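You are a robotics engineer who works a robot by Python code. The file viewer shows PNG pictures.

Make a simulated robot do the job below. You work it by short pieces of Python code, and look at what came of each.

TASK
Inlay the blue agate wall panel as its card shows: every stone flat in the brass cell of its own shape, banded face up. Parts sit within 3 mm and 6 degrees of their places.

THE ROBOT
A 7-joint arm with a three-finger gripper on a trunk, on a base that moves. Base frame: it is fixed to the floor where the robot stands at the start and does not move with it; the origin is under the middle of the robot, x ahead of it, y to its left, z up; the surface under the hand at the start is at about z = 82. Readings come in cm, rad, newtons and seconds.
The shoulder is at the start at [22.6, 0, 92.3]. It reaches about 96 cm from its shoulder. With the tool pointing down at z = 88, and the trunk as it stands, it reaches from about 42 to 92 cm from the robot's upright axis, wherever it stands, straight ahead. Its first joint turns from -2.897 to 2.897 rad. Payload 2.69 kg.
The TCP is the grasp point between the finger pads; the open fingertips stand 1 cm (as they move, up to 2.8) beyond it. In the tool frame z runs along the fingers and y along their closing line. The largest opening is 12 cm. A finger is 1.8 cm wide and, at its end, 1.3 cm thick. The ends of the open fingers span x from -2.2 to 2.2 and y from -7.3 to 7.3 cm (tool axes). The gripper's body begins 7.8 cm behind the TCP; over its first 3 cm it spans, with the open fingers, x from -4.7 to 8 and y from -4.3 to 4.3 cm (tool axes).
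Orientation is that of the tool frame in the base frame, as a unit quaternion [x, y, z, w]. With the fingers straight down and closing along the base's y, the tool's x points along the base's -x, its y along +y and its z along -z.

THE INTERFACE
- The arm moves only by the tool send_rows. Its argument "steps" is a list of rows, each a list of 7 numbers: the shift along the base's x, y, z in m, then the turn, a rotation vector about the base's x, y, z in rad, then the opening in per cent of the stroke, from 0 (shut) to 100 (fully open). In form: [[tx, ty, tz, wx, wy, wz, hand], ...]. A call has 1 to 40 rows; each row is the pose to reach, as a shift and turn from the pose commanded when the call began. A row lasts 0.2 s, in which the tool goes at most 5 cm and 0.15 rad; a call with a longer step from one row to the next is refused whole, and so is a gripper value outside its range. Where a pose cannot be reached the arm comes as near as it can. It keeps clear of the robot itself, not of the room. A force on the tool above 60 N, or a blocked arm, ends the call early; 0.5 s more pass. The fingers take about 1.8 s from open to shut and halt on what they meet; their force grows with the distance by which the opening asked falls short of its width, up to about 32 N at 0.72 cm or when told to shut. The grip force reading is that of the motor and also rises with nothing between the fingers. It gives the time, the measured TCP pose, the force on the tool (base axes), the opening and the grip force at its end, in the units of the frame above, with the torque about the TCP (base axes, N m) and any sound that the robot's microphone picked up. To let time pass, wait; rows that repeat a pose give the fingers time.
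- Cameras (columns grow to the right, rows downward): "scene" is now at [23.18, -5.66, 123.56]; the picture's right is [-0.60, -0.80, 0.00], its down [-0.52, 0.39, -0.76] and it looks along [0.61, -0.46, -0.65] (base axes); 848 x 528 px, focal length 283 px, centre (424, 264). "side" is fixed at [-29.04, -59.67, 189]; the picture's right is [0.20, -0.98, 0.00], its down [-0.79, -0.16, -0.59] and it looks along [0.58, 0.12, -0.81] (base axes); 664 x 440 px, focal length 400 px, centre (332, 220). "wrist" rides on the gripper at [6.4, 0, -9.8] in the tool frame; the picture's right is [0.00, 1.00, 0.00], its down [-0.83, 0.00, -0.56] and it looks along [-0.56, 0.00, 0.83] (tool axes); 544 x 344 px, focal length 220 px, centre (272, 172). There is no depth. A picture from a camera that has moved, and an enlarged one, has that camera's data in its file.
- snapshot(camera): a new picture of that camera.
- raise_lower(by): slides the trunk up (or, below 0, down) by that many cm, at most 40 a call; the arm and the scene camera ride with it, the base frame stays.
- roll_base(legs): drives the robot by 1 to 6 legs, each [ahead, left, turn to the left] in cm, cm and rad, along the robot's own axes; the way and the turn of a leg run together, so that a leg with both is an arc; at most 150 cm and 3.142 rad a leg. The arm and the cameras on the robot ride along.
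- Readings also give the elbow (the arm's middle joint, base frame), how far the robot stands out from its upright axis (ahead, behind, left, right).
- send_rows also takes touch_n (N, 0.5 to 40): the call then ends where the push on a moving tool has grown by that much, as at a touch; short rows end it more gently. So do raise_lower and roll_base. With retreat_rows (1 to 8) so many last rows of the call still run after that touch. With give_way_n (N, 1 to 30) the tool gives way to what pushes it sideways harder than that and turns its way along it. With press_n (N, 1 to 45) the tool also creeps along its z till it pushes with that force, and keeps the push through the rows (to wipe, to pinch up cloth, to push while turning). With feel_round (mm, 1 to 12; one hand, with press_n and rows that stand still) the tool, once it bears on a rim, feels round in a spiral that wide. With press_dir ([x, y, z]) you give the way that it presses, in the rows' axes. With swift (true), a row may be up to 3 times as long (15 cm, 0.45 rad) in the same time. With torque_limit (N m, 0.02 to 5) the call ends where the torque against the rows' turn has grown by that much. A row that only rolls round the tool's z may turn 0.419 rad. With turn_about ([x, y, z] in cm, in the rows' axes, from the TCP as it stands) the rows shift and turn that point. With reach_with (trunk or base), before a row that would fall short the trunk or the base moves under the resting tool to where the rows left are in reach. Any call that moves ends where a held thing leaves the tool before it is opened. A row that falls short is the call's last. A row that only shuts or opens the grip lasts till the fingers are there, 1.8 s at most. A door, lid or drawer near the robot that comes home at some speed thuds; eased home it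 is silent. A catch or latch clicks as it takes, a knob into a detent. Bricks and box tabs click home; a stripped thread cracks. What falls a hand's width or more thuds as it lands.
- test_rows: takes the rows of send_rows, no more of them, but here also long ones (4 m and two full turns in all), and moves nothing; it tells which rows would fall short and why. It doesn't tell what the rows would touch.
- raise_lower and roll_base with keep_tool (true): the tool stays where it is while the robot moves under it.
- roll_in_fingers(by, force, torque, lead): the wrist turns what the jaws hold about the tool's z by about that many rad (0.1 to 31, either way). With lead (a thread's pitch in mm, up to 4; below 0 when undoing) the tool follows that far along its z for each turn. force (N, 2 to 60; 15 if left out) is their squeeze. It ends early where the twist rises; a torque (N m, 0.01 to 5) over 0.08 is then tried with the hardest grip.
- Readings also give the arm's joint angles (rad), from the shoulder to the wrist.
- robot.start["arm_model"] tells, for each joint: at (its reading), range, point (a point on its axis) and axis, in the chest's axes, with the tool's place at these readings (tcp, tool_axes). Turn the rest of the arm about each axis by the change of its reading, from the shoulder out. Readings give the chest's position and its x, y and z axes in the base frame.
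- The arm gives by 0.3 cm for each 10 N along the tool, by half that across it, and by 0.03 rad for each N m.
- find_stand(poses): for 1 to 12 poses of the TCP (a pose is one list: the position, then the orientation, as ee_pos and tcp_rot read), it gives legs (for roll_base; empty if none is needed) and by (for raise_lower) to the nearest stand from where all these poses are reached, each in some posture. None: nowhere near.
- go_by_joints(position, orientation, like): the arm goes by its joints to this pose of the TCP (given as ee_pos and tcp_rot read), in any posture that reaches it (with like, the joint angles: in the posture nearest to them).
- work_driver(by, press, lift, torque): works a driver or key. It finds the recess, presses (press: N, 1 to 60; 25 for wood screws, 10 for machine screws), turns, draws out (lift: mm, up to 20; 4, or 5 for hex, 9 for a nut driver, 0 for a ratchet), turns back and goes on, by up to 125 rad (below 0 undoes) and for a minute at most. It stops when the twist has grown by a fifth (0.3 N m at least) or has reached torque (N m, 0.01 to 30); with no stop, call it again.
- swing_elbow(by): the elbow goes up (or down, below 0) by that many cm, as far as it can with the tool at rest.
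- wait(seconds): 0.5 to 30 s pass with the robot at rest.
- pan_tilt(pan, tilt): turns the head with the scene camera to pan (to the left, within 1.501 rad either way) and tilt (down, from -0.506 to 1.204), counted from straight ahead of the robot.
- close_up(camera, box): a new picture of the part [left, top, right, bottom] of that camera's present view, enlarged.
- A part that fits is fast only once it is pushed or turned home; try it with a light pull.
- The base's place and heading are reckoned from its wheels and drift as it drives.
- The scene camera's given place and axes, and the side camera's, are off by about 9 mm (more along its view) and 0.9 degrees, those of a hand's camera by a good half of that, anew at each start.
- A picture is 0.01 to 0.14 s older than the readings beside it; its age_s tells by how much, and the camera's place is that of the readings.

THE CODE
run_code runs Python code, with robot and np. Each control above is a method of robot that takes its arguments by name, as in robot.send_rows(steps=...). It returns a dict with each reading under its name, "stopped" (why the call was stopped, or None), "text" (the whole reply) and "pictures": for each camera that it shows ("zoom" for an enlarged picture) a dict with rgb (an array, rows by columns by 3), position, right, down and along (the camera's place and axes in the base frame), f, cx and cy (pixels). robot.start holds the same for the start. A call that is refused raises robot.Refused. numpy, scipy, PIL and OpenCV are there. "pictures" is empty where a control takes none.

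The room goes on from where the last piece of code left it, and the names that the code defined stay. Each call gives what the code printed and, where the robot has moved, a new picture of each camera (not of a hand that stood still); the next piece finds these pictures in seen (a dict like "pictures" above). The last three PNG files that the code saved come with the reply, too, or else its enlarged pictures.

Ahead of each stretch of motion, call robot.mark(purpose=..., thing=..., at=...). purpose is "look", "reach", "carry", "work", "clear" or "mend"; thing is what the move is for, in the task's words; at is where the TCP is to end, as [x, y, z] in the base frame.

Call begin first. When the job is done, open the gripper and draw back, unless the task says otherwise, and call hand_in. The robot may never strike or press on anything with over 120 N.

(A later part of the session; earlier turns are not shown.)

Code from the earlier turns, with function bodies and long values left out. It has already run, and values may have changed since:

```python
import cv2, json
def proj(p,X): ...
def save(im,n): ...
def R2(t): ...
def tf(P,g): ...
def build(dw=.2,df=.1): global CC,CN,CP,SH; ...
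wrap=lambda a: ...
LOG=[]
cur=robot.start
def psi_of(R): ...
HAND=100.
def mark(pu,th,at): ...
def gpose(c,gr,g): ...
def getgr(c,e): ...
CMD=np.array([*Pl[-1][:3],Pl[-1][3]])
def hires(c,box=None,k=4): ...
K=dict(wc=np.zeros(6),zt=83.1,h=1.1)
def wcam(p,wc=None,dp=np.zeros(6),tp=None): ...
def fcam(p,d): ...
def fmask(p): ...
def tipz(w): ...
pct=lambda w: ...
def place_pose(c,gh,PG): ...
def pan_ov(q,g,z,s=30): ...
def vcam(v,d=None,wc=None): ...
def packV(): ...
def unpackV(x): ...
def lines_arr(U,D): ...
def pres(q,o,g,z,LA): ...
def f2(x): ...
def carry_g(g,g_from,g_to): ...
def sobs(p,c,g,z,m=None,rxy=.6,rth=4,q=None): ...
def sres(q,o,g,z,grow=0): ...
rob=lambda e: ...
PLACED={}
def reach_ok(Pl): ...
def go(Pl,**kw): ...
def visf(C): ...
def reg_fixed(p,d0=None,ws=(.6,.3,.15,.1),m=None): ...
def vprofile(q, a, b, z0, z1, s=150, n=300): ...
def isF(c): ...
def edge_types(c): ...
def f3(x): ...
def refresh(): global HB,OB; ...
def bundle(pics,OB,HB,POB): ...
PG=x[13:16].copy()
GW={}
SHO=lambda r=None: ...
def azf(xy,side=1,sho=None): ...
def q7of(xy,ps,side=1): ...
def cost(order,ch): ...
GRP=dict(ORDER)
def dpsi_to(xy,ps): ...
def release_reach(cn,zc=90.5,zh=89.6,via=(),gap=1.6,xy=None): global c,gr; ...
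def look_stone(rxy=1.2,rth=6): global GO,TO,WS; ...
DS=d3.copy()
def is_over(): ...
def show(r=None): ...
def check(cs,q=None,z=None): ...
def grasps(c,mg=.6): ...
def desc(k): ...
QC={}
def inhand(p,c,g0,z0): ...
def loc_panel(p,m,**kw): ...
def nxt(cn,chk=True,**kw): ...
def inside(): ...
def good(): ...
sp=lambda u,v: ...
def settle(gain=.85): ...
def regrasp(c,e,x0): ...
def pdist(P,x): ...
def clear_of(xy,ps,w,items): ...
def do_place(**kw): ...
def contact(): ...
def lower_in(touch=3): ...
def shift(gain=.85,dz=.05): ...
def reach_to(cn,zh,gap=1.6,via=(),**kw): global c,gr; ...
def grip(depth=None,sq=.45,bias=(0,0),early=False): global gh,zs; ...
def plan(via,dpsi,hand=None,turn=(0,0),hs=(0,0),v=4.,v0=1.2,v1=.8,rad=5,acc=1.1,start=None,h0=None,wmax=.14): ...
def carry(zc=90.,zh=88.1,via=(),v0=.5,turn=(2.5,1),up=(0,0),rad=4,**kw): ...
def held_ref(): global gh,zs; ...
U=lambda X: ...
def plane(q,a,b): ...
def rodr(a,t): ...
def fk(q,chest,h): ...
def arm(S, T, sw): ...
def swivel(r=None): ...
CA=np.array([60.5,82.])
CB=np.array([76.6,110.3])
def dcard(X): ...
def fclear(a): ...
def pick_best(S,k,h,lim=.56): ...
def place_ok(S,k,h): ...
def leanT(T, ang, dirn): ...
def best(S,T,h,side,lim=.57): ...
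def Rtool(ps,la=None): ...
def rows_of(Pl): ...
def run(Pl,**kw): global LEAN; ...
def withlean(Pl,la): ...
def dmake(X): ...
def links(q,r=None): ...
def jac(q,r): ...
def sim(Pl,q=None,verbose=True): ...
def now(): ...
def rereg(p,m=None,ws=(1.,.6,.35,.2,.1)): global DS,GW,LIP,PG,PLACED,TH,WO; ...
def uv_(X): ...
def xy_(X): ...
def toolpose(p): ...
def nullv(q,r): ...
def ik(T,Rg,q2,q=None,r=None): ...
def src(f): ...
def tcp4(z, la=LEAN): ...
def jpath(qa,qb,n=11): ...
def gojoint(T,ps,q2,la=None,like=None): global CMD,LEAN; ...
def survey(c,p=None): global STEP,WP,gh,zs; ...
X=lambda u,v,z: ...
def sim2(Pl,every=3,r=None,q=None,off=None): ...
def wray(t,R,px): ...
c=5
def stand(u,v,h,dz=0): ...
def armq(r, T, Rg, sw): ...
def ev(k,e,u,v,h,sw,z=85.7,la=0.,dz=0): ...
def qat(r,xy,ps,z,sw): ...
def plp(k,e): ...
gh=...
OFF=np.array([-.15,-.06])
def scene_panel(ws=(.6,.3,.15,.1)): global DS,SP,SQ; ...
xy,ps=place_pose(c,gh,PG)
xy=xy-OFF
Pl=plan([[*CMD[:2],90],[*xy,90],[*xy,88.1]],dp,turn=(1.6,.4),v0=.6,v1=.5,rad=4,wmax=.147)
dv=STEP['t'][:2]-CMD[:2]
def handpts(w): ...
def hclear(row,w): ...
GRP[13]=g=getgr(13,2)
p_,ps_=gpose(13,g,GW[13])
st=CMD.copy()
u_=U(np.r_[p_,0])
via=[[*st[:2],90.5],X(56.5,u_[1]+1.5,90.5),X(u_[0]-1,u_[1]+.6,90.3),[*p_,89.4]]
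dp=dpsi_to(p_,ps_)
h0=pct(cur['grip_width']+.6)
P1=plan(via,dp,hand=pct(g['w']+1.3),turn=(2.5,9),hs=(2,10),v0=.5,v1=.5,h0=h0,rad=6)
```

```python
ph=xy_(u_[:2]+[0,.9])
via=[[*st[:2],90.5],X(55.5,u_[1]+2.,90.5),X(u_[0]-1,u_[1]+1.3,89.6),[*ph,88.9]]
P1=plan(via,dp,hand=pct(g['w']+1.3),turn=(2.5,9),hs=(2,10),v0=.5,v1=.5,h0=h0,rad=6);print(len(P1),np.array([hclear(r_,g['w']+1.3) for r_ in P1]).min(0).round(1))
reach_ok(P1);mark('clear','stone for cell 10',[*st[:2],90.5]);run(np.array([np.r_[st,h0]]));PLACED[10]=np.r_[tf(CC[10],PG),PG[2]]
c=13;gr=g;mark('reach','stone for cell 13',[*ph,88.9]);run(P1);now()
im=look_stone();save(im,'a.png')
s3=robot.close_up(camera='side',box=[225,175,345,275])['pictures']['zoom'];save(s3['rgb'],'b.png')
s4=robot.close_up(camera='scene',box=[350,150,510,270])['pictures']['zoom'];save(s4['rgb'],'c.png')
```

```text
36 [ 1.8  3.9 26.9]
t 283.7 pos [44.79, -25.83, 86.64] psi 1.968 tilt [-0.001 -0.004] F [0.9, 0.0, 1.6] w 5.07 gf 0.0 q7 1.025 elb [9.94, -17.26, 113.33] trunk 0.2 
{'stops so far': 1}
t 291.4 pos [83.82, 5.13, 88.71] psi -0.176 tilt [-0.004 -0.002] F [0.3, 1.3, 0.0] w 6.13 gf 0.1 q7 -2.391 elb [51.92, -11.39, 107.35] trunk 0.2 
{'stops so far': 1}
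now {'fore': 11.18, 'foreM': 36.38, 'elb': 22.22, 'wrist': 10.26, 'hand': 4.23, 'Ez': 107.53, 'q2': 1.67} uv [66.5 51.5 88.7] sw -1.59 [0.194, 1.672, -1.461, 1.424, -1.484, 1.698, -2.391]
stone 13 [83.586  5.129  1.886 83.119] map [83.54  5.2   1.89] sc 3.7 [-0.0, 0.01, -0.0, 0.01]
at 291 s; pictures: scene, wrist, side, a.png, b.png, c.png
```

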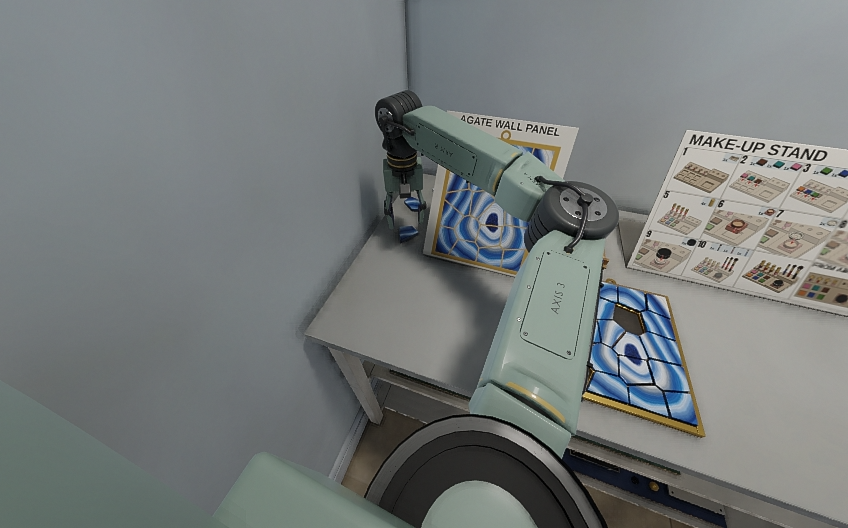

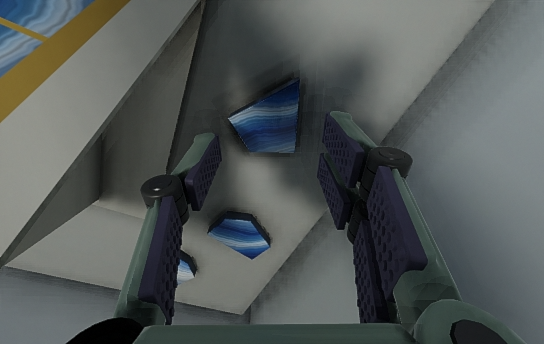

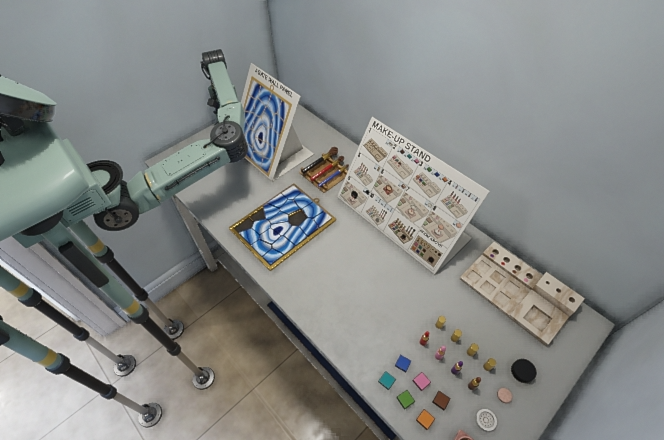

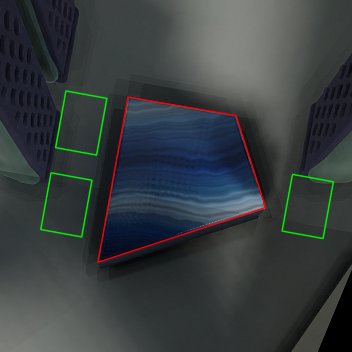

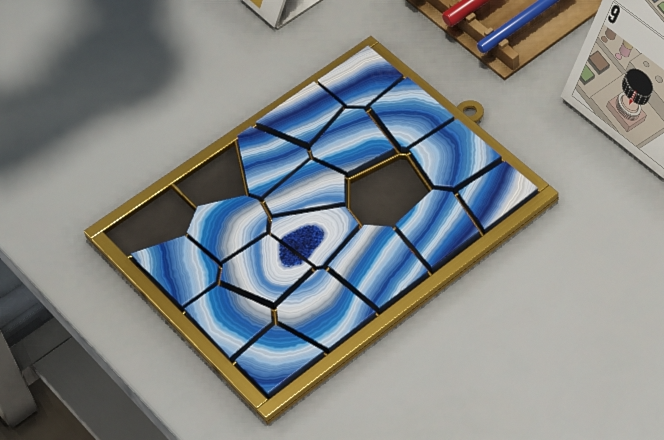

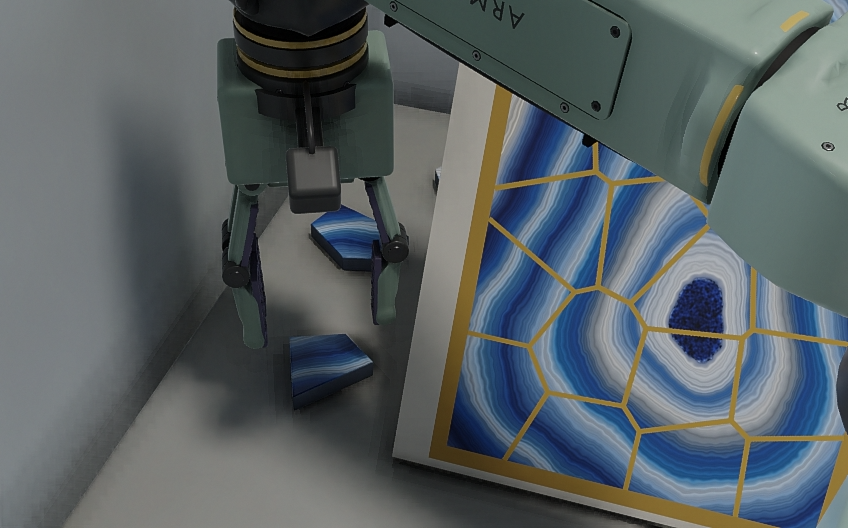

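```python
p=hires('wrist',[181,172,363,300],3);q=wcam(p);o=sobs(p,17,GW[17],K['zt'],fmask(p),1.2,6);print(17,o['g'].round(2),GW[17].round(2),round(o['sc'],1),o['per'])
if o['sc']>2.5: GW[17]=o['g'].copy()
grip(depth=.24);held_ref();now()
```

```text
17 [9.506e+01 8.000e-02 3.780e+00] [94.96  0.39  3.79] 3.5 [0.0, -0.01, 0.01, -0.06, 0.0]
step [-0.6  -0.45] 85.84
t 293.9 pos [83.18, 4.87, 86.08] psi -0.178 tilt [-0.002 -0.002] F [-0.5, 0.0, 0.8] w 4.18 gf 0.2 q7 -2.377 elb [51.45, -12.05, 105.76] trunk 0.3 stopped in row 5: the held thing left the tool; the commanded pose is 
{'stops so far': 1}
Traceback (most recent call last):
  File "code129", line 3, in <module>
    grip(depth=.24);held_ref();now()
    ~~~~^^^^^^^^^^^
  File "code73", line 11, in grip
    if abs(cur['grip_width']-gr['w'])>.25 or cur['grasp_force']<8: raise RuntimeError('grip %.2f vs %.2f'%(cur['grip_width'],gr['w']))
                                                                   ^^^^^^^^^^^^^^^^^^^^^^^^^^^^^^^^^^^^^^^^^^^^^^^^^^^^^^^^^^^^^^^^^^^
RuntimeError: grip 4.18 vs 4.85
at 294 s; pictures: scene, wrist, side, 1176_zoom.png, 1177_zoom.png, 1178_zoom.png
```

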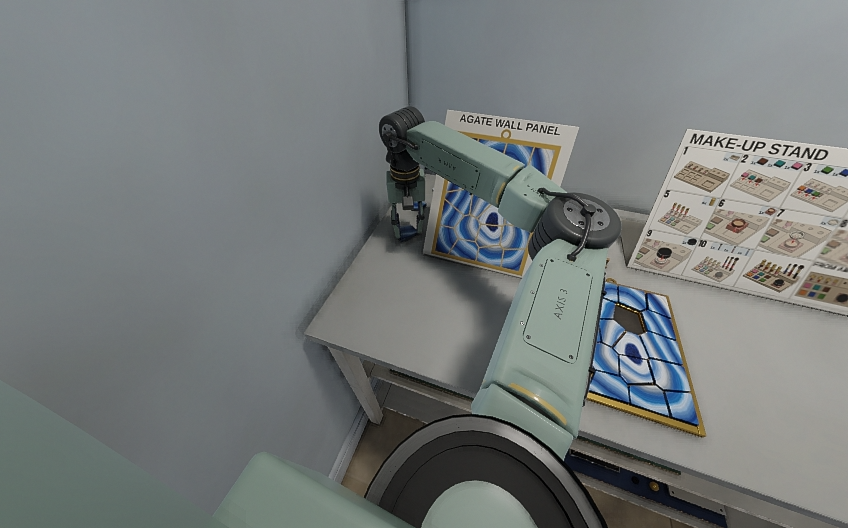

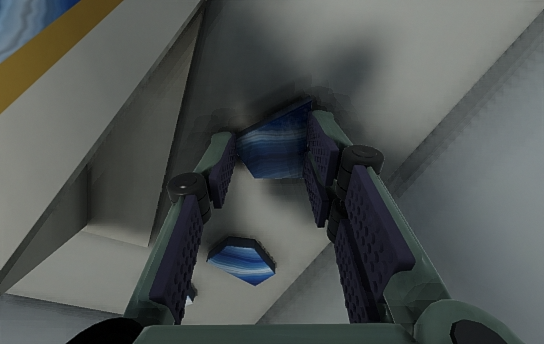

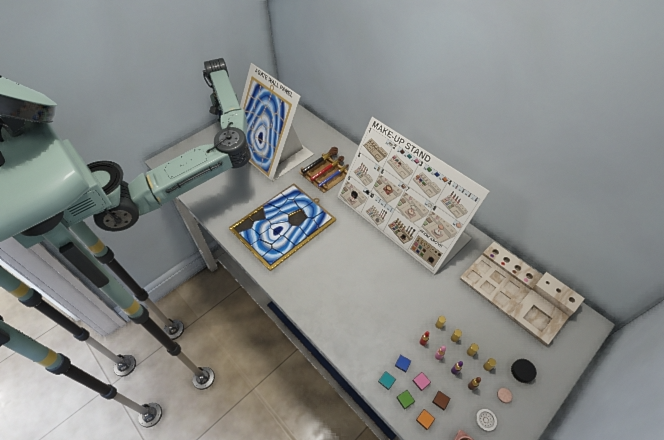

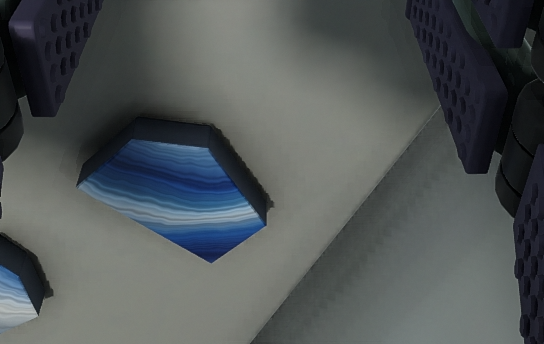

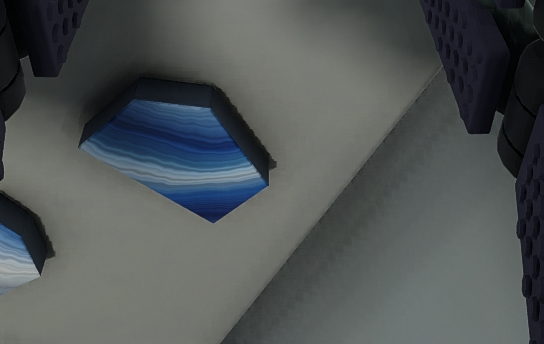

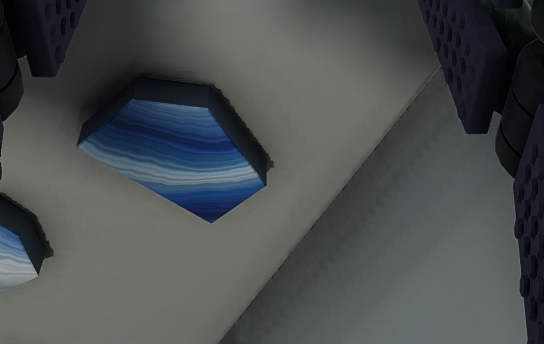

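```python
print(cur['text'][:400]);print(CMD,HAND,pct(4.18))
save(look_stone(),'a.png');t,R=toolpose(WS);print(t,'tip',t[2]-tipz(cur['grip_width']),tipz(4.18),tipz(4.85),tipz(6.13))
save(WS['rgb'],'b.png')
s4=robot.close_up(camera='scene',box=[375,195,445,250])['pictures']['zoom'];save(s4['rgb'],'c.png')
```

```text
clock: 293.9
ee_pos: [83.18, 4.87, 86.08]
tcp_rot: [0.089, 0.996, -0.001, -0.001]
force: [-0.5, 0.0, 0.8]
wrist_torque: [0.04, 0.0, 0.01]
grip_width: 4.18
grasp_force: 0.2
joint angles: [0.22, 1.632, -1.478, 1.471, -1.52, 1.672, -2.377]
elbow: [51.45, -12.05, 105.76]
joints allow a turn about the tool's z of: [5.411, -0.524]
trunk travel left (down, up): [-61.0, 0.3]
robot x, y, heading: [8.11, 27
[83.18        4.87       86.08       -0.17823949] 36.67732082326183 34.833333333333336
stone 13 [83.519  5.204  1.891 83.088] map [83.54  5.2   1.89] sc 2.0 [-0.0, 0.0, -0.06, 0.0]
[83.18407344  4.86514711 86.02905701] tip 83.23882858549578 2.7902284219816744 2.7613922671421944 2.6521031695561366
at 294 s; pictures: a.png, b.png, c.png
```

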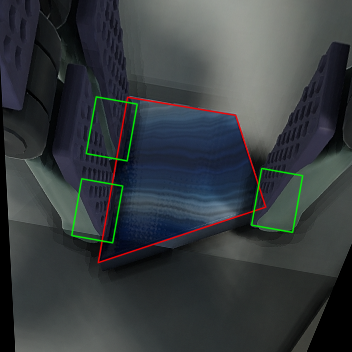

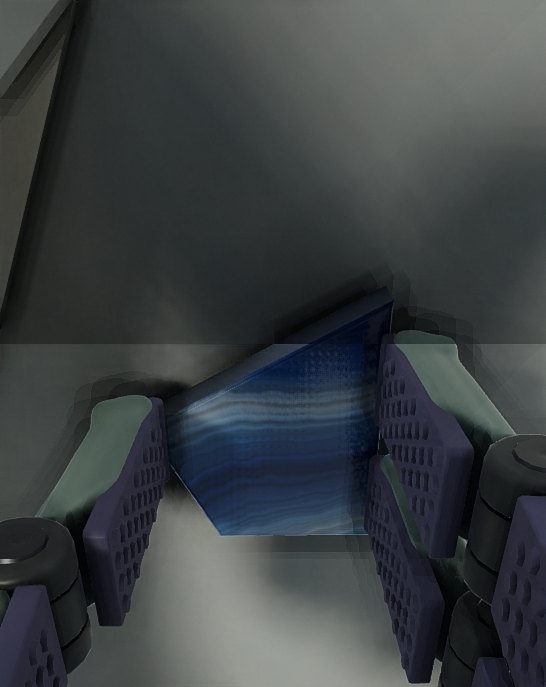

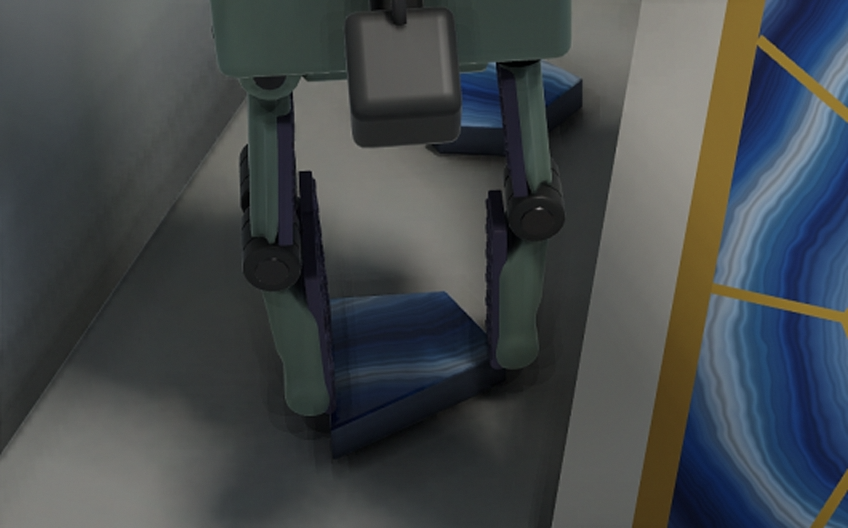

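```python
GO=np.r_[GO[:3],83.09];xy,ps=gpose(c,gr,GO[:3]);d=xy-t[:2];zt=CMD[2]+(83.09-.3+tipz(gr['w'])-t[2]);T=np.r_[CMD[:2]+d,zt];print(d,zt)
mark('mend','stone for cell 13',T);h=pct(gr['w']+.9)
run(np.array([np.r_[CMD[:2],CMD[2]+.15,CMD[3],pct(4.3)],np.r_[CMD[:2],CMD[2]+.15,CMD[3],h],np.r_[T[:2],zt+.2,CMD[3]+wrap(ps-psi_of(R)),h],np.r_[T,CMD[3]+wrap(ps-psi_of(R)),h]]))
save(look_stone(),'a.png');t,R=toolpose(WS);xy,ps=gpose(c,gr,GO[:3]);print('depth',GO[3]-(t[2]-tipz(gr['w'])),'xy err',((xy-t[:2])@R2(ps)).round(2))
```

```text
[ 0.04969809 -0.12446027] 85.60226185861679
t 295.3 pos [83.28, 4.82, 85.49] psi -0.178 tilt [-0.002 -0.002] F [-0.2, 0.0, 0.4] w 5.72 gf 0.0 q7 -2.379 elb [51.37, -12.13, 105.72] trunk 0.3 
{'stops so far': 1}
stone 13 [83.587  5.201  1.89  83.126] map [83.54  5.2   1.89] sc 3.7 [-0.03, 0.01, -0.0, 0.0]
depth 0.3580924807343706 xy err [-0.03 -0.11]
at 295 s; pictures: scene, wrist, side, a.png
```

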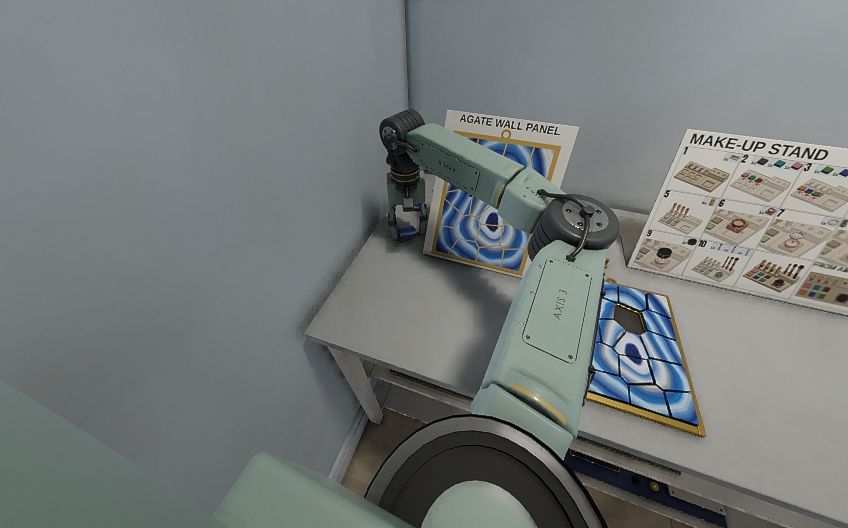

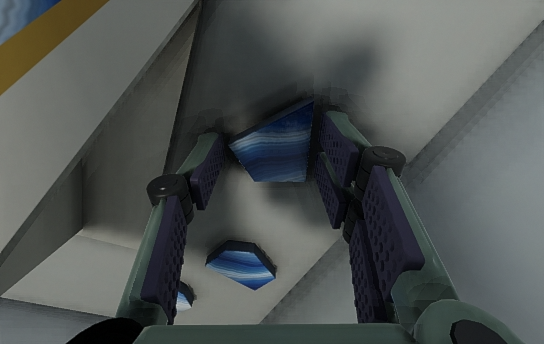

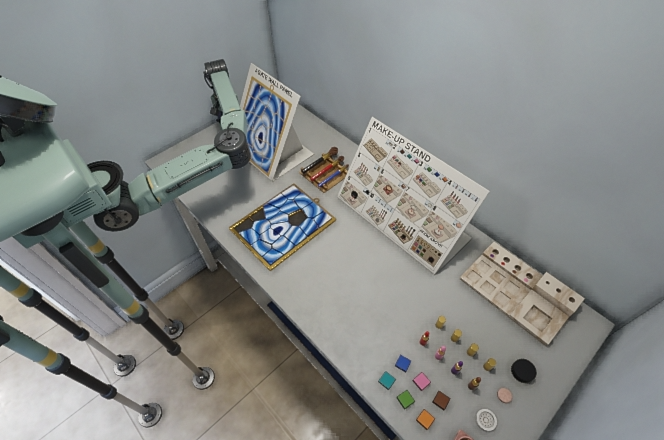

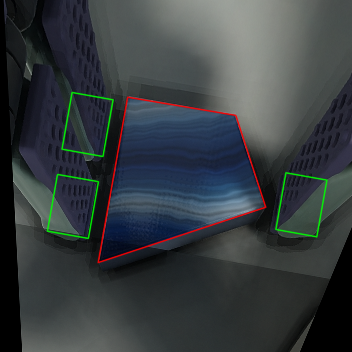

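```python
run(np.array([np.r_[CMD,pct(gr['w']-.45)]]))
gh=np.r_[-R2(-gr['ph'])@gr['o'],-gr['ph']];zs=-(tipz(gr['w'])-.33)
assert abs(cur['grip_width']-gr['w'])<.25 and cur['grasp_force']>8
held_ref();OFF=np.array([-.12,-.1])
xy,ps=place_pose(c,gh,PG);xy=xy-OFF;dp=dpsi_to(xy,ps);u0=U(CMD[:3])
via=[X(u0[0],u0[1]+.3,87.3),X(u0[0]-2,u0[1]+1.2,89),X(54,u0[1]+1.2,90),[*xy,90],[*xy,88.1]]
Pl=plan(via,dp,turn=(13,.8),v0=.5,v1=.4,rad=6);print(dp,len(Pl));sim2(Pl,4)
print(np.array([np.r_[U(r_[:3]),hclear(r_,gr['w'])] for r_ in Pl[:14]]).round(1));print(robot.test_rows(steps=rows_of(Pl))['text'])
```

```text
t 296.7 pos [83.27, 4.77, 85.5] psi -0.178 tilt [-0.002 -0.002] F [0.2, 0.0, -0.6] w 4.88 gf 18.7 q7 -2.381 elb [51.37, -12.13, 105.72] trunk 0.3 
{'stops so far': 1}
in hand [ 0.177  0.494  2.068 -2.395] was [ 0.2    0.506  2.066 -2.431] sc 3.1 [-0.03, 0.02, -0.0, 0.0]
-2.4966079918713557 25
3 [58.8 52.1 89.5] {'fore': 17.4, 'foreM': 35.9, 'elb': 22.8, 'wrist': 9.7, 'hand': 3.9, 'Ez': 107.6} [ 0.26  1.67 -1.42  1.7  -1.45  1.71 -2.17]
7 [52.4 42.8 90. ] {'fore': 22.7, 'foreM': 35.4, 'elb': 28.6, 'wrist': 19.0, 'hand': 10.8, 'Ez': 108.0} [ 0.56  1.68 -1.36  2.06 -1.37  1.7  -1.68]
11 [51.  34.8 90. ] {'fore': 23.9, 'foreM': 39.1, 'elb': 36.1, 'wrist': 23.9, 'hand': 10.7, 'Ez': 108.5} [ 0.8   1.69 -1.34  2.19 -1.34  1.69 -1.26]
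15 [49.7 27.6 90. ] {'fore': 25.0, 'foreM': 42.4, 'elb': 43.8, 'wrist': 25.0, 'hand': 12.0, 'Ez': 109.1} [ 1.04  1.71 -1.33  2.26 -1.31  1.67 -0.87]
19 [48.3 19.6 90. ] {'fore': 26.2, 'foreM': 42.5, 'elb': 51.7, 'wrist': 26.2, 'hand': 14.5, 'Ez': 109.5} [ 1.28  1.72 -1.33  2.28 -1.3   1.65 -0.55]
23 [46.7 10.4 88.9] {'fore': 28.3, 'foreM': 39.4, 'elb': 58.5, 'wrist': 28.3, 'hand': 14.9, 'Ez': 108.7} [ 1.52  1.7  -1.36  2.25 -1.34  1.65 -0.38]
24 [46.7 10.3 88.1] {'fore': 28.0, 'foreM': 39.1, 'elb': 58.5, 'wrist': 28.0, 'hand': 14.6, 'Ez': 108.3} [ 1.52  1.69 -1.38  2.26 -1.36  1.64 -0.38]
min {'fore': 10.3, 'foreM': 35.1, 'elb': 21.6, 'wrist': 9.7, 'hand': 3.4, 'Ez': 106.0}
[[66.2 51.  86.5  1.8  6.  27. ]
 [65.3 51.6 88.1  2.   5.4 27.8]
 [62.6 52.  89.   2.8  5.  30.6]
 [58.8 52.1 89.5  4.3  5.  34.3]
 [55.2 50.8 89.9  5.7  6.2 37.9]
 [53.4 47.9 90.   7.2  9.2 39.8]
 [52.8 45.2 90.   8.1 12.1 40.5]
 [52.4 42.8 90.   7.9 14.7 41.1]
 [52.  40.7 90.   7.7 16.6 41.3]
 [51.6 38.7 90.   7.6 18.5 41.5]
 [51.3 36.7 90.   7.6 20.1 41.8]
 [51.  34.8 90.   7.6 21.  42.2]
 [50.6 33.  90.   7.7 21.9 42.7]
 [50.3 31.2 90.   7.8 23.  43. ]]
every row is in reach
at 297 s; pictures: scene, wrist, side, 1195_zoom.png, 1196_zoom.png, 1197_zoom.png
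```

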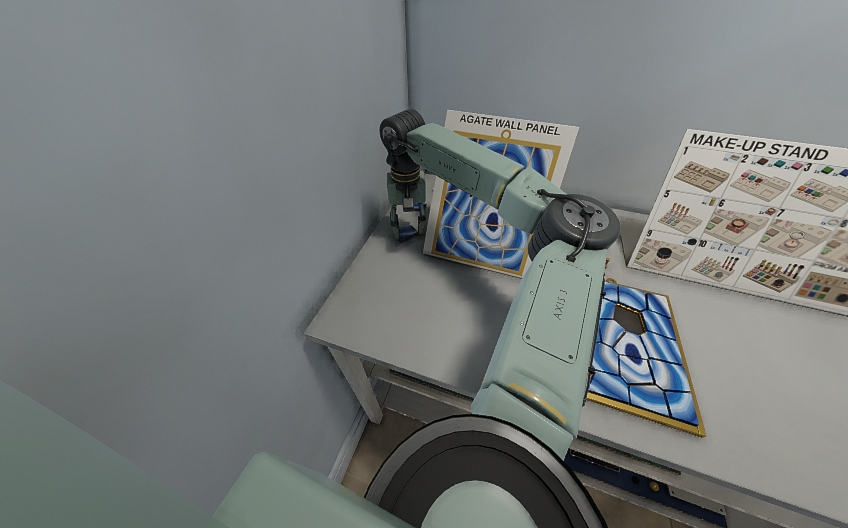

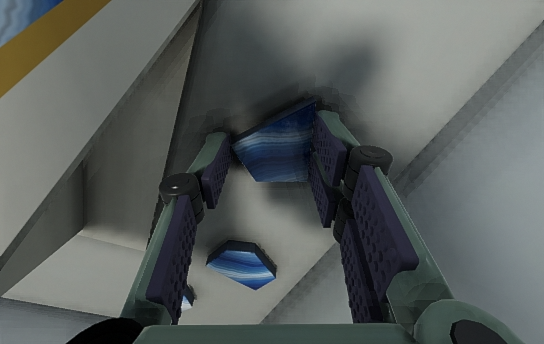

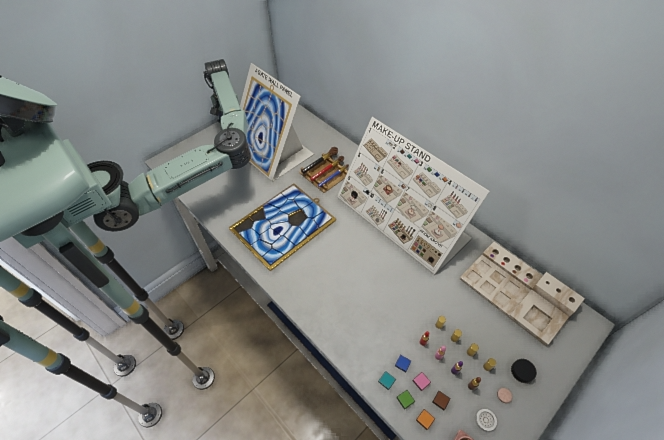

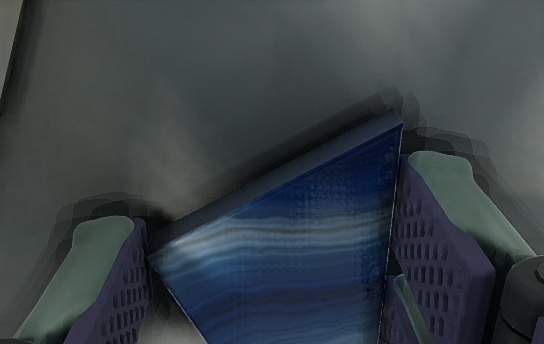

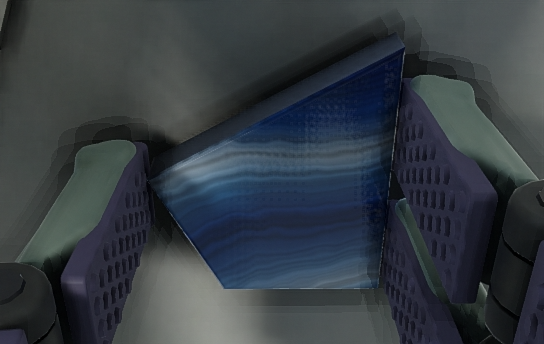

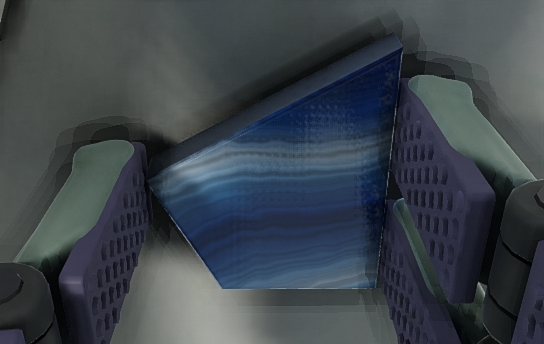

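```python
mark('carry','stone for cell 13',[*xy,88.1]);go(Pl)
assert cur['grasp_force']>8
survey(c);dv=STEP['t'][:2]-CMD[:2];print('dev',dv.round(2),QC)
if good():
    TIPO=.93;lower_in();TIPO=.87;survey(c);print('dev',(STEP['t'][:2]-CMD[:2]).round(2),STEP['tip'],QC)
```

```text
t 302.2 pos [44.23, -17.63, 87.74] psi -2.672 tilt [-0.006  0.007] F [0.0, 0.9, -0.6] w 4.88 gf 18.9 q7 -0.387 elb [8.31, -17.43, 108.68] trunk 0.3 
{'stops so far': 1}
in hand [ 0.179  0.517  2.076 -2.362] was [ 0.177  0.494  2.068 -2.395] sc 2.9 [0.01, -0.0, 0.01, -0.0]
panel n 146 res [0.005 0.012] dp [-0.02   0.084 -0.037  0.005  0.001 -0.002] tool [ 44.3  -17.63  87.77] tilt [-0.0043  0.0099]
step [-0.117 -0.275] -0.0072 stone top 85.41
dev [0.   0.17] {'sc': np.float64(2.920486136698088), 'e': np.float64(0.017073275388537135), 'dz': np.float64(0.0330414314402816), 'n': 146, 'pe': np.float64(0.008168371514257455)}
over True entry 86.85 end 86.97
t 303.6 pos [44.0, -18.12, 86.8] psi -2.677 tilt [-0.003  0.005] F [0.3, -0.3, -1.7] w 4.88 gf 18.8 q7 -0.391 elb [8.32, -17.08, 108.06] trunk 0.3 
{'stops so far': 1}
in hand [ 0.176  0.517  2.075 -2.354] was [ 0.179  0.517  2.076 -2.362] sc 2.7 [0.01, -0.0, 0.0, -0.0]
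panel n 144 res [0.004 0.011] dp [ 0.011  0.162 -0.051  0.006  0.001 -0.004] tool [ 44.09 -17.95  86.75] tilt [-0.0027  0.0101]
step [0.088 0.051] 0.0014 stone top 84.39
dev [-0.09  0.12] 83.98545341416875 {'sc': np.float64(2.6818740656925093), 'e': np.float64(0.017147978163696592), 'dz': np.float64(0.007749033129200278), 'n': 144, 'pe': np.float64(0.008405720867556572)}
at 304 s; pictures: scene, wrist, side, a.png
```

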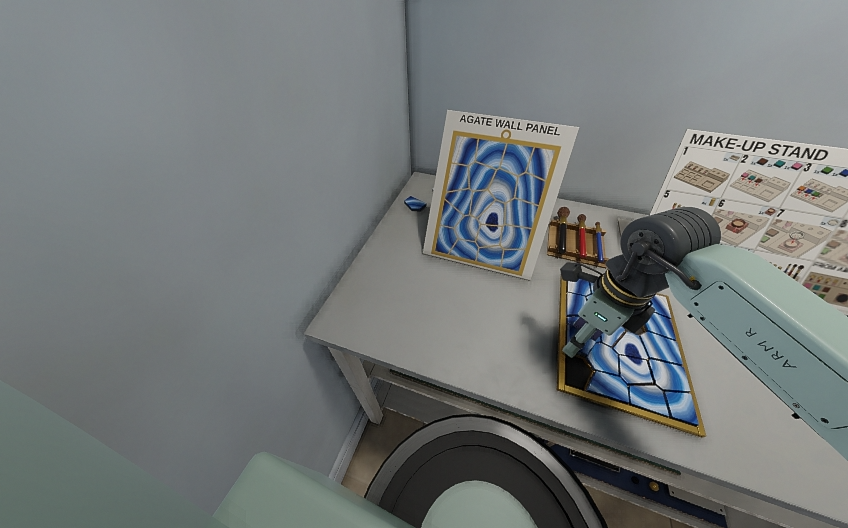

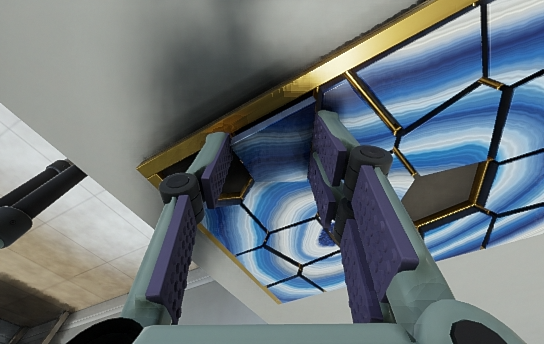

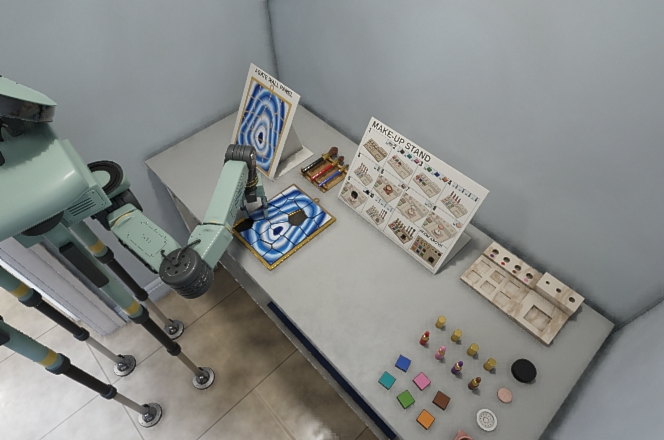

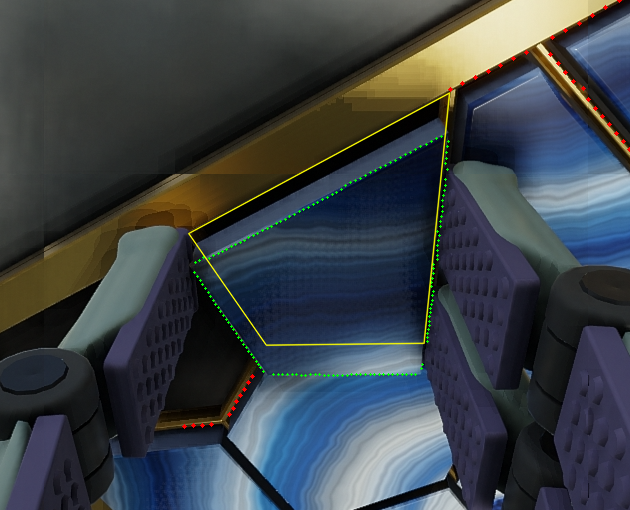

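```python
shift(gain=.65,dz=-.18);print('dev',(STEP['t'][:2]-CMD[:2]).round(2),STEP['tip'],QC,cur['force'])
```

```text
t 304.1 pos [44.24, -17.94, 86.65] psi -2.677 tilt [-0.003  0.005] F [0.5, -0.3, 0.2] w 4.88 gf 19.1 q7 -0.391 elb [8.32, -17.08, 108.06] trunk 0.3 
{'stops so far': 1}
in hand [ 0.175  0.518  2.075 -2.351] was [ 0.176  0.517  2.075 -2.354] sc 2.7 [0.01, -0.01, 0.0, -0.0]
panel n 145 res [0.005 0.012] dp [-0.053  0.079 -0.025  0.006  0.001 -0.003] tool [ 44.13 -17.95  86.67] tilt [-0.002   0.0094]
step [0.049 0.051] 0.0007 stone top 84.31
dev [-0.11  0.09] 83.90703863094187 {'sc': np.float64(2.6903630859859557), 'e': np.float64(0.015316763475095694), 'dz': np.float64(0.0029698750323663425), 'n': 145, 'pe': np.float64(0.008750783632624009)} [0.5, -0.3, 0.2]
at 304 s; pictures: scene, wrist, side, a.png
```

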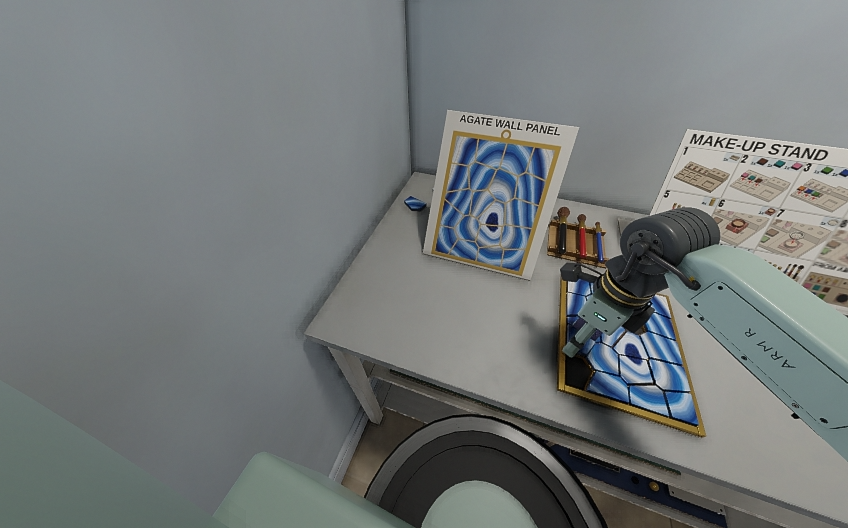

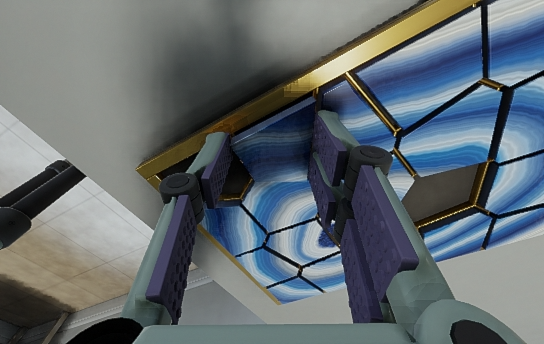

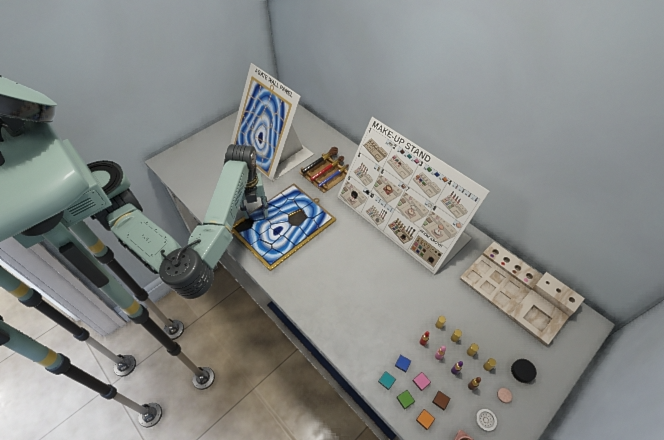

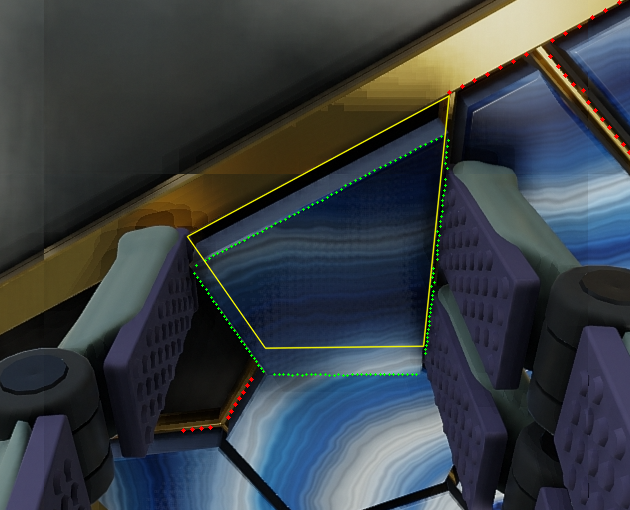

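```python
shift(gain=.7,dz=-.1);print(STEP['tip'],QC,cur['force'])
GRP[17]=g=getgr(17,3);desc(17);p_,ps_=gpose(17,g,GW[17]);u_=U(np.r_[p_,0]);print(u_)
st=CMD.copy();dp=dpsi_to(p_,ps_);h0=pct(cur['grip_width']+.6)
via=[[*st[:2],90.5],X(52,53.5,90.5),X(u_[0]-3,53.5,90),[*p_,89.0]]
P1=plan(via,dp,hand=pct(g['w']+1.3),turn=(2.5,34),hs=(2,30),v0=.5,v1=.5,h0=h0,rad=9);print(dp,len(P1));qe=sim2(P1,3)
print(np.array([np.r_[U(r_[:3]),hclear(r_,g['w']+1.3)] for r_ in P1[8:]]).round(1));print(robot.test_rows(steps=rows_of(P1))['text'])
for q2 in(1.6,1.7,1.8,1.9):
    qq=ik(np.r_[p_,85.6],Rtool(ps_),q2,qe);print(q2,{k:round(float(v),1) for k,v in links(qq).items()},qq.round(2))
```

```text
t 304.5 pos [44.29, -17.95, 86.62] psi -2.677 tilt [-0.003  0.005] F [-1.4, 1.2, 2.8] w 4.88 gf 18.9 q7 -0.387 elb [8.35, -17.55, 107.86] trunk 0.3 
{'stops so far': 1}
in hand [ 0.176  0.516  2.074 -2.341] was [ 0.175  0.518  2.075 -2.351] sc 2.6 [0.0, 0.0, 0.0, -0.0]
panel n 144 res [0.004 0.011] dp [-0.054  0.09  -0.026  0.006  0.001 -0.003] tool [ 44.18 -17.95  86.64] tilt [-0.0023  0.009 ]
step [0.001 0.05 ] 0.0026 stone top 84.30
83.88112111713758 {'sc': np.float64(2.635490927629493), 'e': np.float64(0.014826177327272514), 'dz': np.float64(0.0101699717988315), 'n': 144, 'pe': np.float64(0.008079547986962907)} [-1.4, 1.2, 2.8]
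17 e4 cost 0.5 w 4.4 al 0 x0 0.65 kx 0.90 ov 1.9 sup 1.9 [14, 18]
17 e3 cost 0.9 w 6.0 al 0 x0 0.00 kx -0.90 ov 0.8 sup 1.0 [13, 14]
17 e0 cost 1.1 w 6.0 al 0 x0 -0.05 kx 0.85 ov 0.6 sup 1.0 [13]
17 e1 cost 2.5 w 4.2 al 20 x0 0.40 kx -0.50 ov 1.7 sup 1.2 [18]
[78.6 53.7  0. ]
-1.4036419156381275 23
2 [47.2 13.8 90.1] {'fore': 27.6, 'foreM': 40.7, 'elb': 57.1, 'wrist': 27.6, 'hand': 14.4, 'Ez': 110.6} [ 1.45  1.75 -1.34  2.26 -1.29  1.63 -0.19]
5 [48.3 23.1 90.5] {'fore': 26.4, 'foreM': 44.3, 'elb': 51.7, 'wrist': 26.4, 'hand': 11.8, 'Ez': 114.5} [ 1.22  1.86 -1.37  2.29 -1.22  1.52  0.46]
8 [49.3 30.9 90.5] {'fore': 25.6, 'foreM': 46.0, 'elb': 46.3, 'wrist': 25.6, 'hand': 10.4, 'Ez': 118.0} [ 1.    1.97 -1.43  2.25 -1.17  1.42  1.04]
11 [50.4 40.3 90.5] {'fore': 24.6, 'foreM': 45.8, 'elb': 39.0, 'wrist': 21.6, 'hand': 9.4, 'Ez': 119.8} [ 0.7   2.04 -1.51  2.14 -1.14  1.37  1.61]
14 [53.9 51.2 90.5] {'fore': 22.3, 'foreM': 43.5, 'elb': 31.3, 'wrist': 10.6, 'hand': 5.0, 'Ez': 118.4} [ 0.34  2.01 -1.62  1.87 -1.16  1.41  1.76]
17 [65.1 53.5 90.2] {'fore': 14.0, 'foreM': 42.4, 'elb': 27.5, 'wrist': 8.3, 'hand': 2.7, 'Ez': 115.3} [ 0.16  1.92 -1.71  1.43 -1.2   1.49  1.5 ]
20 [75.9 53.6 89.6] {'fore': 7.0, 'foreM': 44.4, 'elb': 24.6, 'wrist': 8.3, 'hand': 2.6, 'Ez': 111.5} [-0.07  1.82 -1.78  0.85 -1.25  1.58  1.17]
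22 [78.6 53.7 89. ] {'fore': 5.8, 'foreM': 46.8, 'elb': 24.0, 'wrist': 8.1, 'hand': 2.5, 'Ez': 109.8} [-0.19  1.77 -1.8   0.58 -1.27  1.62  1.03]
min {'fore': 5.8, 'foreM': 38.6, 'elb': 24.0, 'wrist': 8.1, 'hand': 2.5, 'Ez': 108.4}
[[49.3 30.9 90.5 10.  25.4 39.5]
 [49.6 33.6 90.5  9.8 22.7 39.3]
 [50.  36.6 90.5  9.4 19.6 38.8]
 [50.4 40.3 90.5  9.  16.  38.4]
 [50.9 44.2 90.5  8.7 12.2 38. ]
 [51.7 48.  90.5  8.   8.4 37.1]
 [53.9 51.2 90.5  7.1  5.1 35. ]
 [57.3 53.  90.4  5.1  3.3 31.5]
 [61.2 53.5 90.3  3.4  2.8 27.7]
 [65.1 53.5 90.2  2.2  2.8 23.7]
 [69.  53.5 90.1  3.   2.8 19.8]
 [72.9 53.5 89.9  3.7  2.8 16. ]
 [75.9 53.6 89.6  4.7  2.8 13. ]
 [77.8 53.7 89.3  4.8  2.7 11.1]
 [78.6 53.7 89.   5.1  2.6 10.3]]
every row is in reach
1.6 {'fore': 4.0, 'foreM': 43.2, 'elb': 21.0, 'wrist': 8.4, 'hand': 2.7, 'Ez': 105.0, 'q2': 1.6} [-0.15  1.6  -1.4   0.64 -1.69  1.7   1.06]
1.7 {'fore': 4.3, 'foreM': 44.5, 'elb': 22.4, 'wrist': 8.4, 'hand': 2.7, 'Ez': 107.6, 'q2': 1.7} [-0.15  1.7  -1.7   0.64 -1.39  1.6   1.06]
1.8 {'fore': 4.8, 'foreM': 46.8, 'elb': 24.1, 'wrist': 8.4, 'hand': 2.7, 'Ez': 110.1, 'q2': 1.8} [-0.18  1.8  -2.02  0.64 -1.07  1.5   1.03]
1.9 {'fore': 5.6, 'foreM': 50.0, 'elb': 26.2, 'wrist': 8.4, 'hand': 2.7, 'Ez': 112.5, 'q2': 1.9} [-0.26  1.9  -2.42  0.64 -0.69  1.4   0.95]
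at 305 s; pictures: scene, wrist, side, a.png
```

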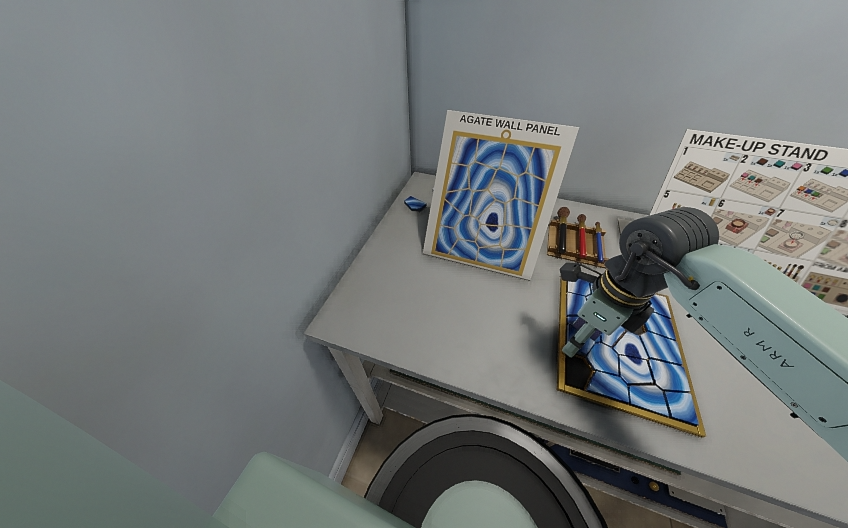

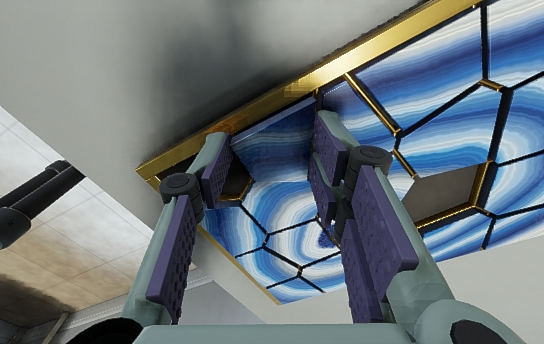

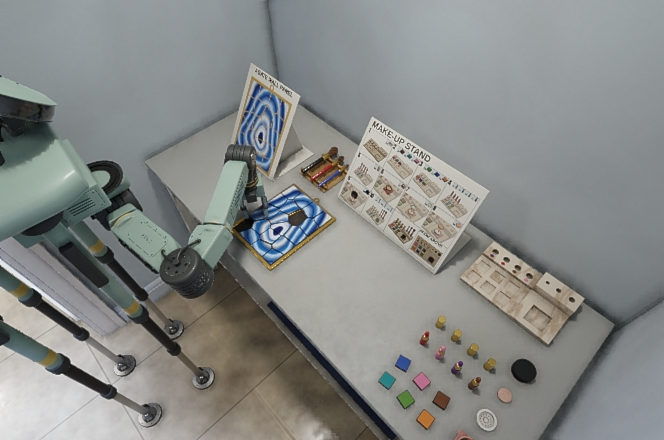

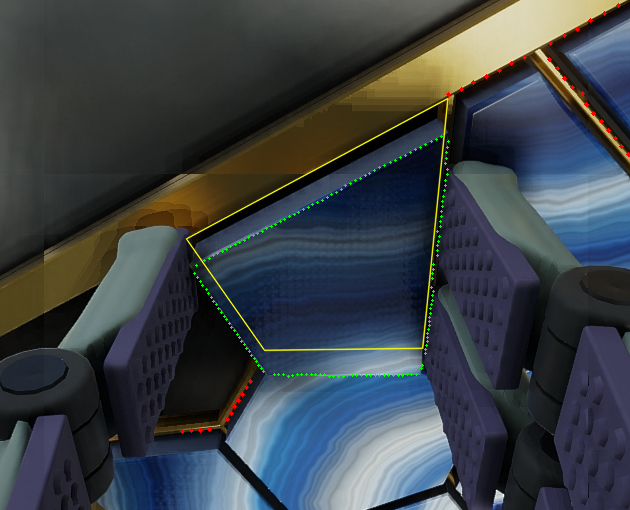

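```python
def fbox(q,r=None):
    r=r or cur;pts,axs,t,R=fk(np.array(q),np.array(r['chest position']),r['robot x, y, heading'][2])
    a=axs[4];b=axs[5];n=np.cross(a,b);s=np.linspace(0,1,120)[:,None]
    e=CA+s*(CB-CA);E=np.vstack([np.c_[e[:,0],np.full(120,v_),e[:,1]] for v_ in(45.35,18.9)]+[np.c_[np.full(120,CB[0]),18.9+s[:,0]*26.45,np.full(120,CB[1])]])
    Ew=np.c_[np.array([xy_(x[:2]) for x in E]),E[:,2]]-pts[5]
    l=-(Ew@a);d=np.stack([np.maximum(0,np.maximum(-l,l-24)),np.maximum(0,abs(Ew@b)-2.75),np.maximum(0,abs(Ew@n)-3.5)],1);d1=np.linalg.norm(d,axis=1).min()
    d2=np.hypot(np.maximum(0,np.hypot(Ew@a,Ew@n)-4.0),np.maximum(0,abs(Ew@b)-3.3)).min()
    d3=np.hypot(np.maximum(0,np.maximum(24-l,l-36)),np.maximum(0,np.hypot(Ew@b,Ew@n)-4.8)).min()
    return round(d1,1),round(d2,1),round(d3,1)
print(CA,CB)
for la in(0,.05,.085):
  for q2 in(1.65,1.75,1.85,1.9,1.95):
    Rg=Rtool(ps_,la);qq=ik(np.r_[p_-Rg[:2,2]*2.7,85.6],Rg,q2,qe);print(la,q2,round(links(qq)['fore'],1),fbox(qq),qq.round(2))
print('stone 4 case check');r4=LOG[[i for i,L_ in enumerate(LOG) if L_['clock']==236.9][0]];print(fbox(r4['joint angles'],r4))
sc=fcam(robot.close_up(camera='scene',box=[410,90,510,270])['pictures']['zoom'],DS);im=sc['rgb'].copy()
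for P in(X(CA[0],45.35,CA[1]),X(CB[0],45.35,CB[1]),X(CB[0],18.9,CB[1])): cv2.circle(im,tuple(proj(sc,np.array([P]))[0].astype(int)),3,(255,0,0),-1)
save(im,'b.png')
```

```text
[60.5 82. ] [ 76.6 110.3]
0 1.65 4.1 (np.float64(0.2), np.float64(3.5), np.float64(12.2)) [-0.15  1.65 -1.55  0.64 -1.54  1.65  1.07]
0 1.75 4.5 (np.float64(0.6), np.float64(3.5), np.float64(13.2)) [-0.16  1.75 -1.86  0.64 -1.24  1.55  1.05]
0 1.85 5.2 (np.float64(1.4), np.float64(3.5), np.float64(14.1)) [-0.21  1.85 -2.2   0.64 -0.9   1.45  0.99]
0 1.9 5.6 (np.float64(1.8), np.float64(3.5), np.float64(15.0)) [-0.26  1.9  -2.42  0.64 -0.69  1.4   0.95]
0 1.95 6.2 (np.float64(2.5), np.float64(3.6), np.float64(16.4)) [-0.34  1.95 -2.73  0.64 -0.39  1.35  0.86]
0.05 1.65 4.7 (np.float64(0.6), np.float64(3.7), np.float64(12.7)) [-0.11  1.65 -1.55  0.75 -1.58  1.62  1.13]
0.05 1.75 5.1 (np.float64(1.1), np.float64(3.7), np.float64(13.0)) [-0.12  1.75 -1.8   0.75 -1.32  1.52  1.12]
0.05 1.85 5.7 (np.float64(1.7), np.float64(3.7), np.float64(13.9)) [-0.16  1.85 -2.09  0.75 -1.05  1.42  1.08]
0.05 1.9 6.0 (np.float64(2.1), np.float64(3.7), np.float64(14.7)) [-0.19  1.9  -2.25  0.75 -0.89  1.37  1.04]
0.05 1.95 6.5 (np.float64(2.6), np.float64(3.8), np.float64(15.7)) [-0.25  1.95 -2.45  0.75 -0.7   1.32  0.99]
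0.085 1.65 5.1 (np.float64(1.0), np.float64(3.9), np.float64(13.0)) [-0.08  1.65 -1.55  0.81 -1.61  1.61  1.17]
0.085 1.75 5.5 (np.float64(1.4), np.float64(3.9), np.float64(13.1)) [-0.09  1.75 -1.78  0.81 -1.37  1.51  1.16]
0.085 1.85 6.1 (np.float64(2.0), np.float64(4.0), np.float64(13.9)) [-0.13  1.85 -2.04  0.81 -1.12  1.41  1.13]
0.085 1.9 6.4 (np.float64(2.4), np.float64(4.0), np.float64(14.6)) [-0.16  1.9  -2.18  0.81 -0.98  1.36  1.1 ]
0.085 1.95 6.8 (np.float64(2.8), np.float64(4.0), np.float64(15.5)) [-0.2   1.95 -2.35  0.81 -0.82  1.31  1.06]
stone 4 case check
(np.float64(0.8), np.float64(7.8), np.float64(3.8))
at 305 s; pictures: b.png
```

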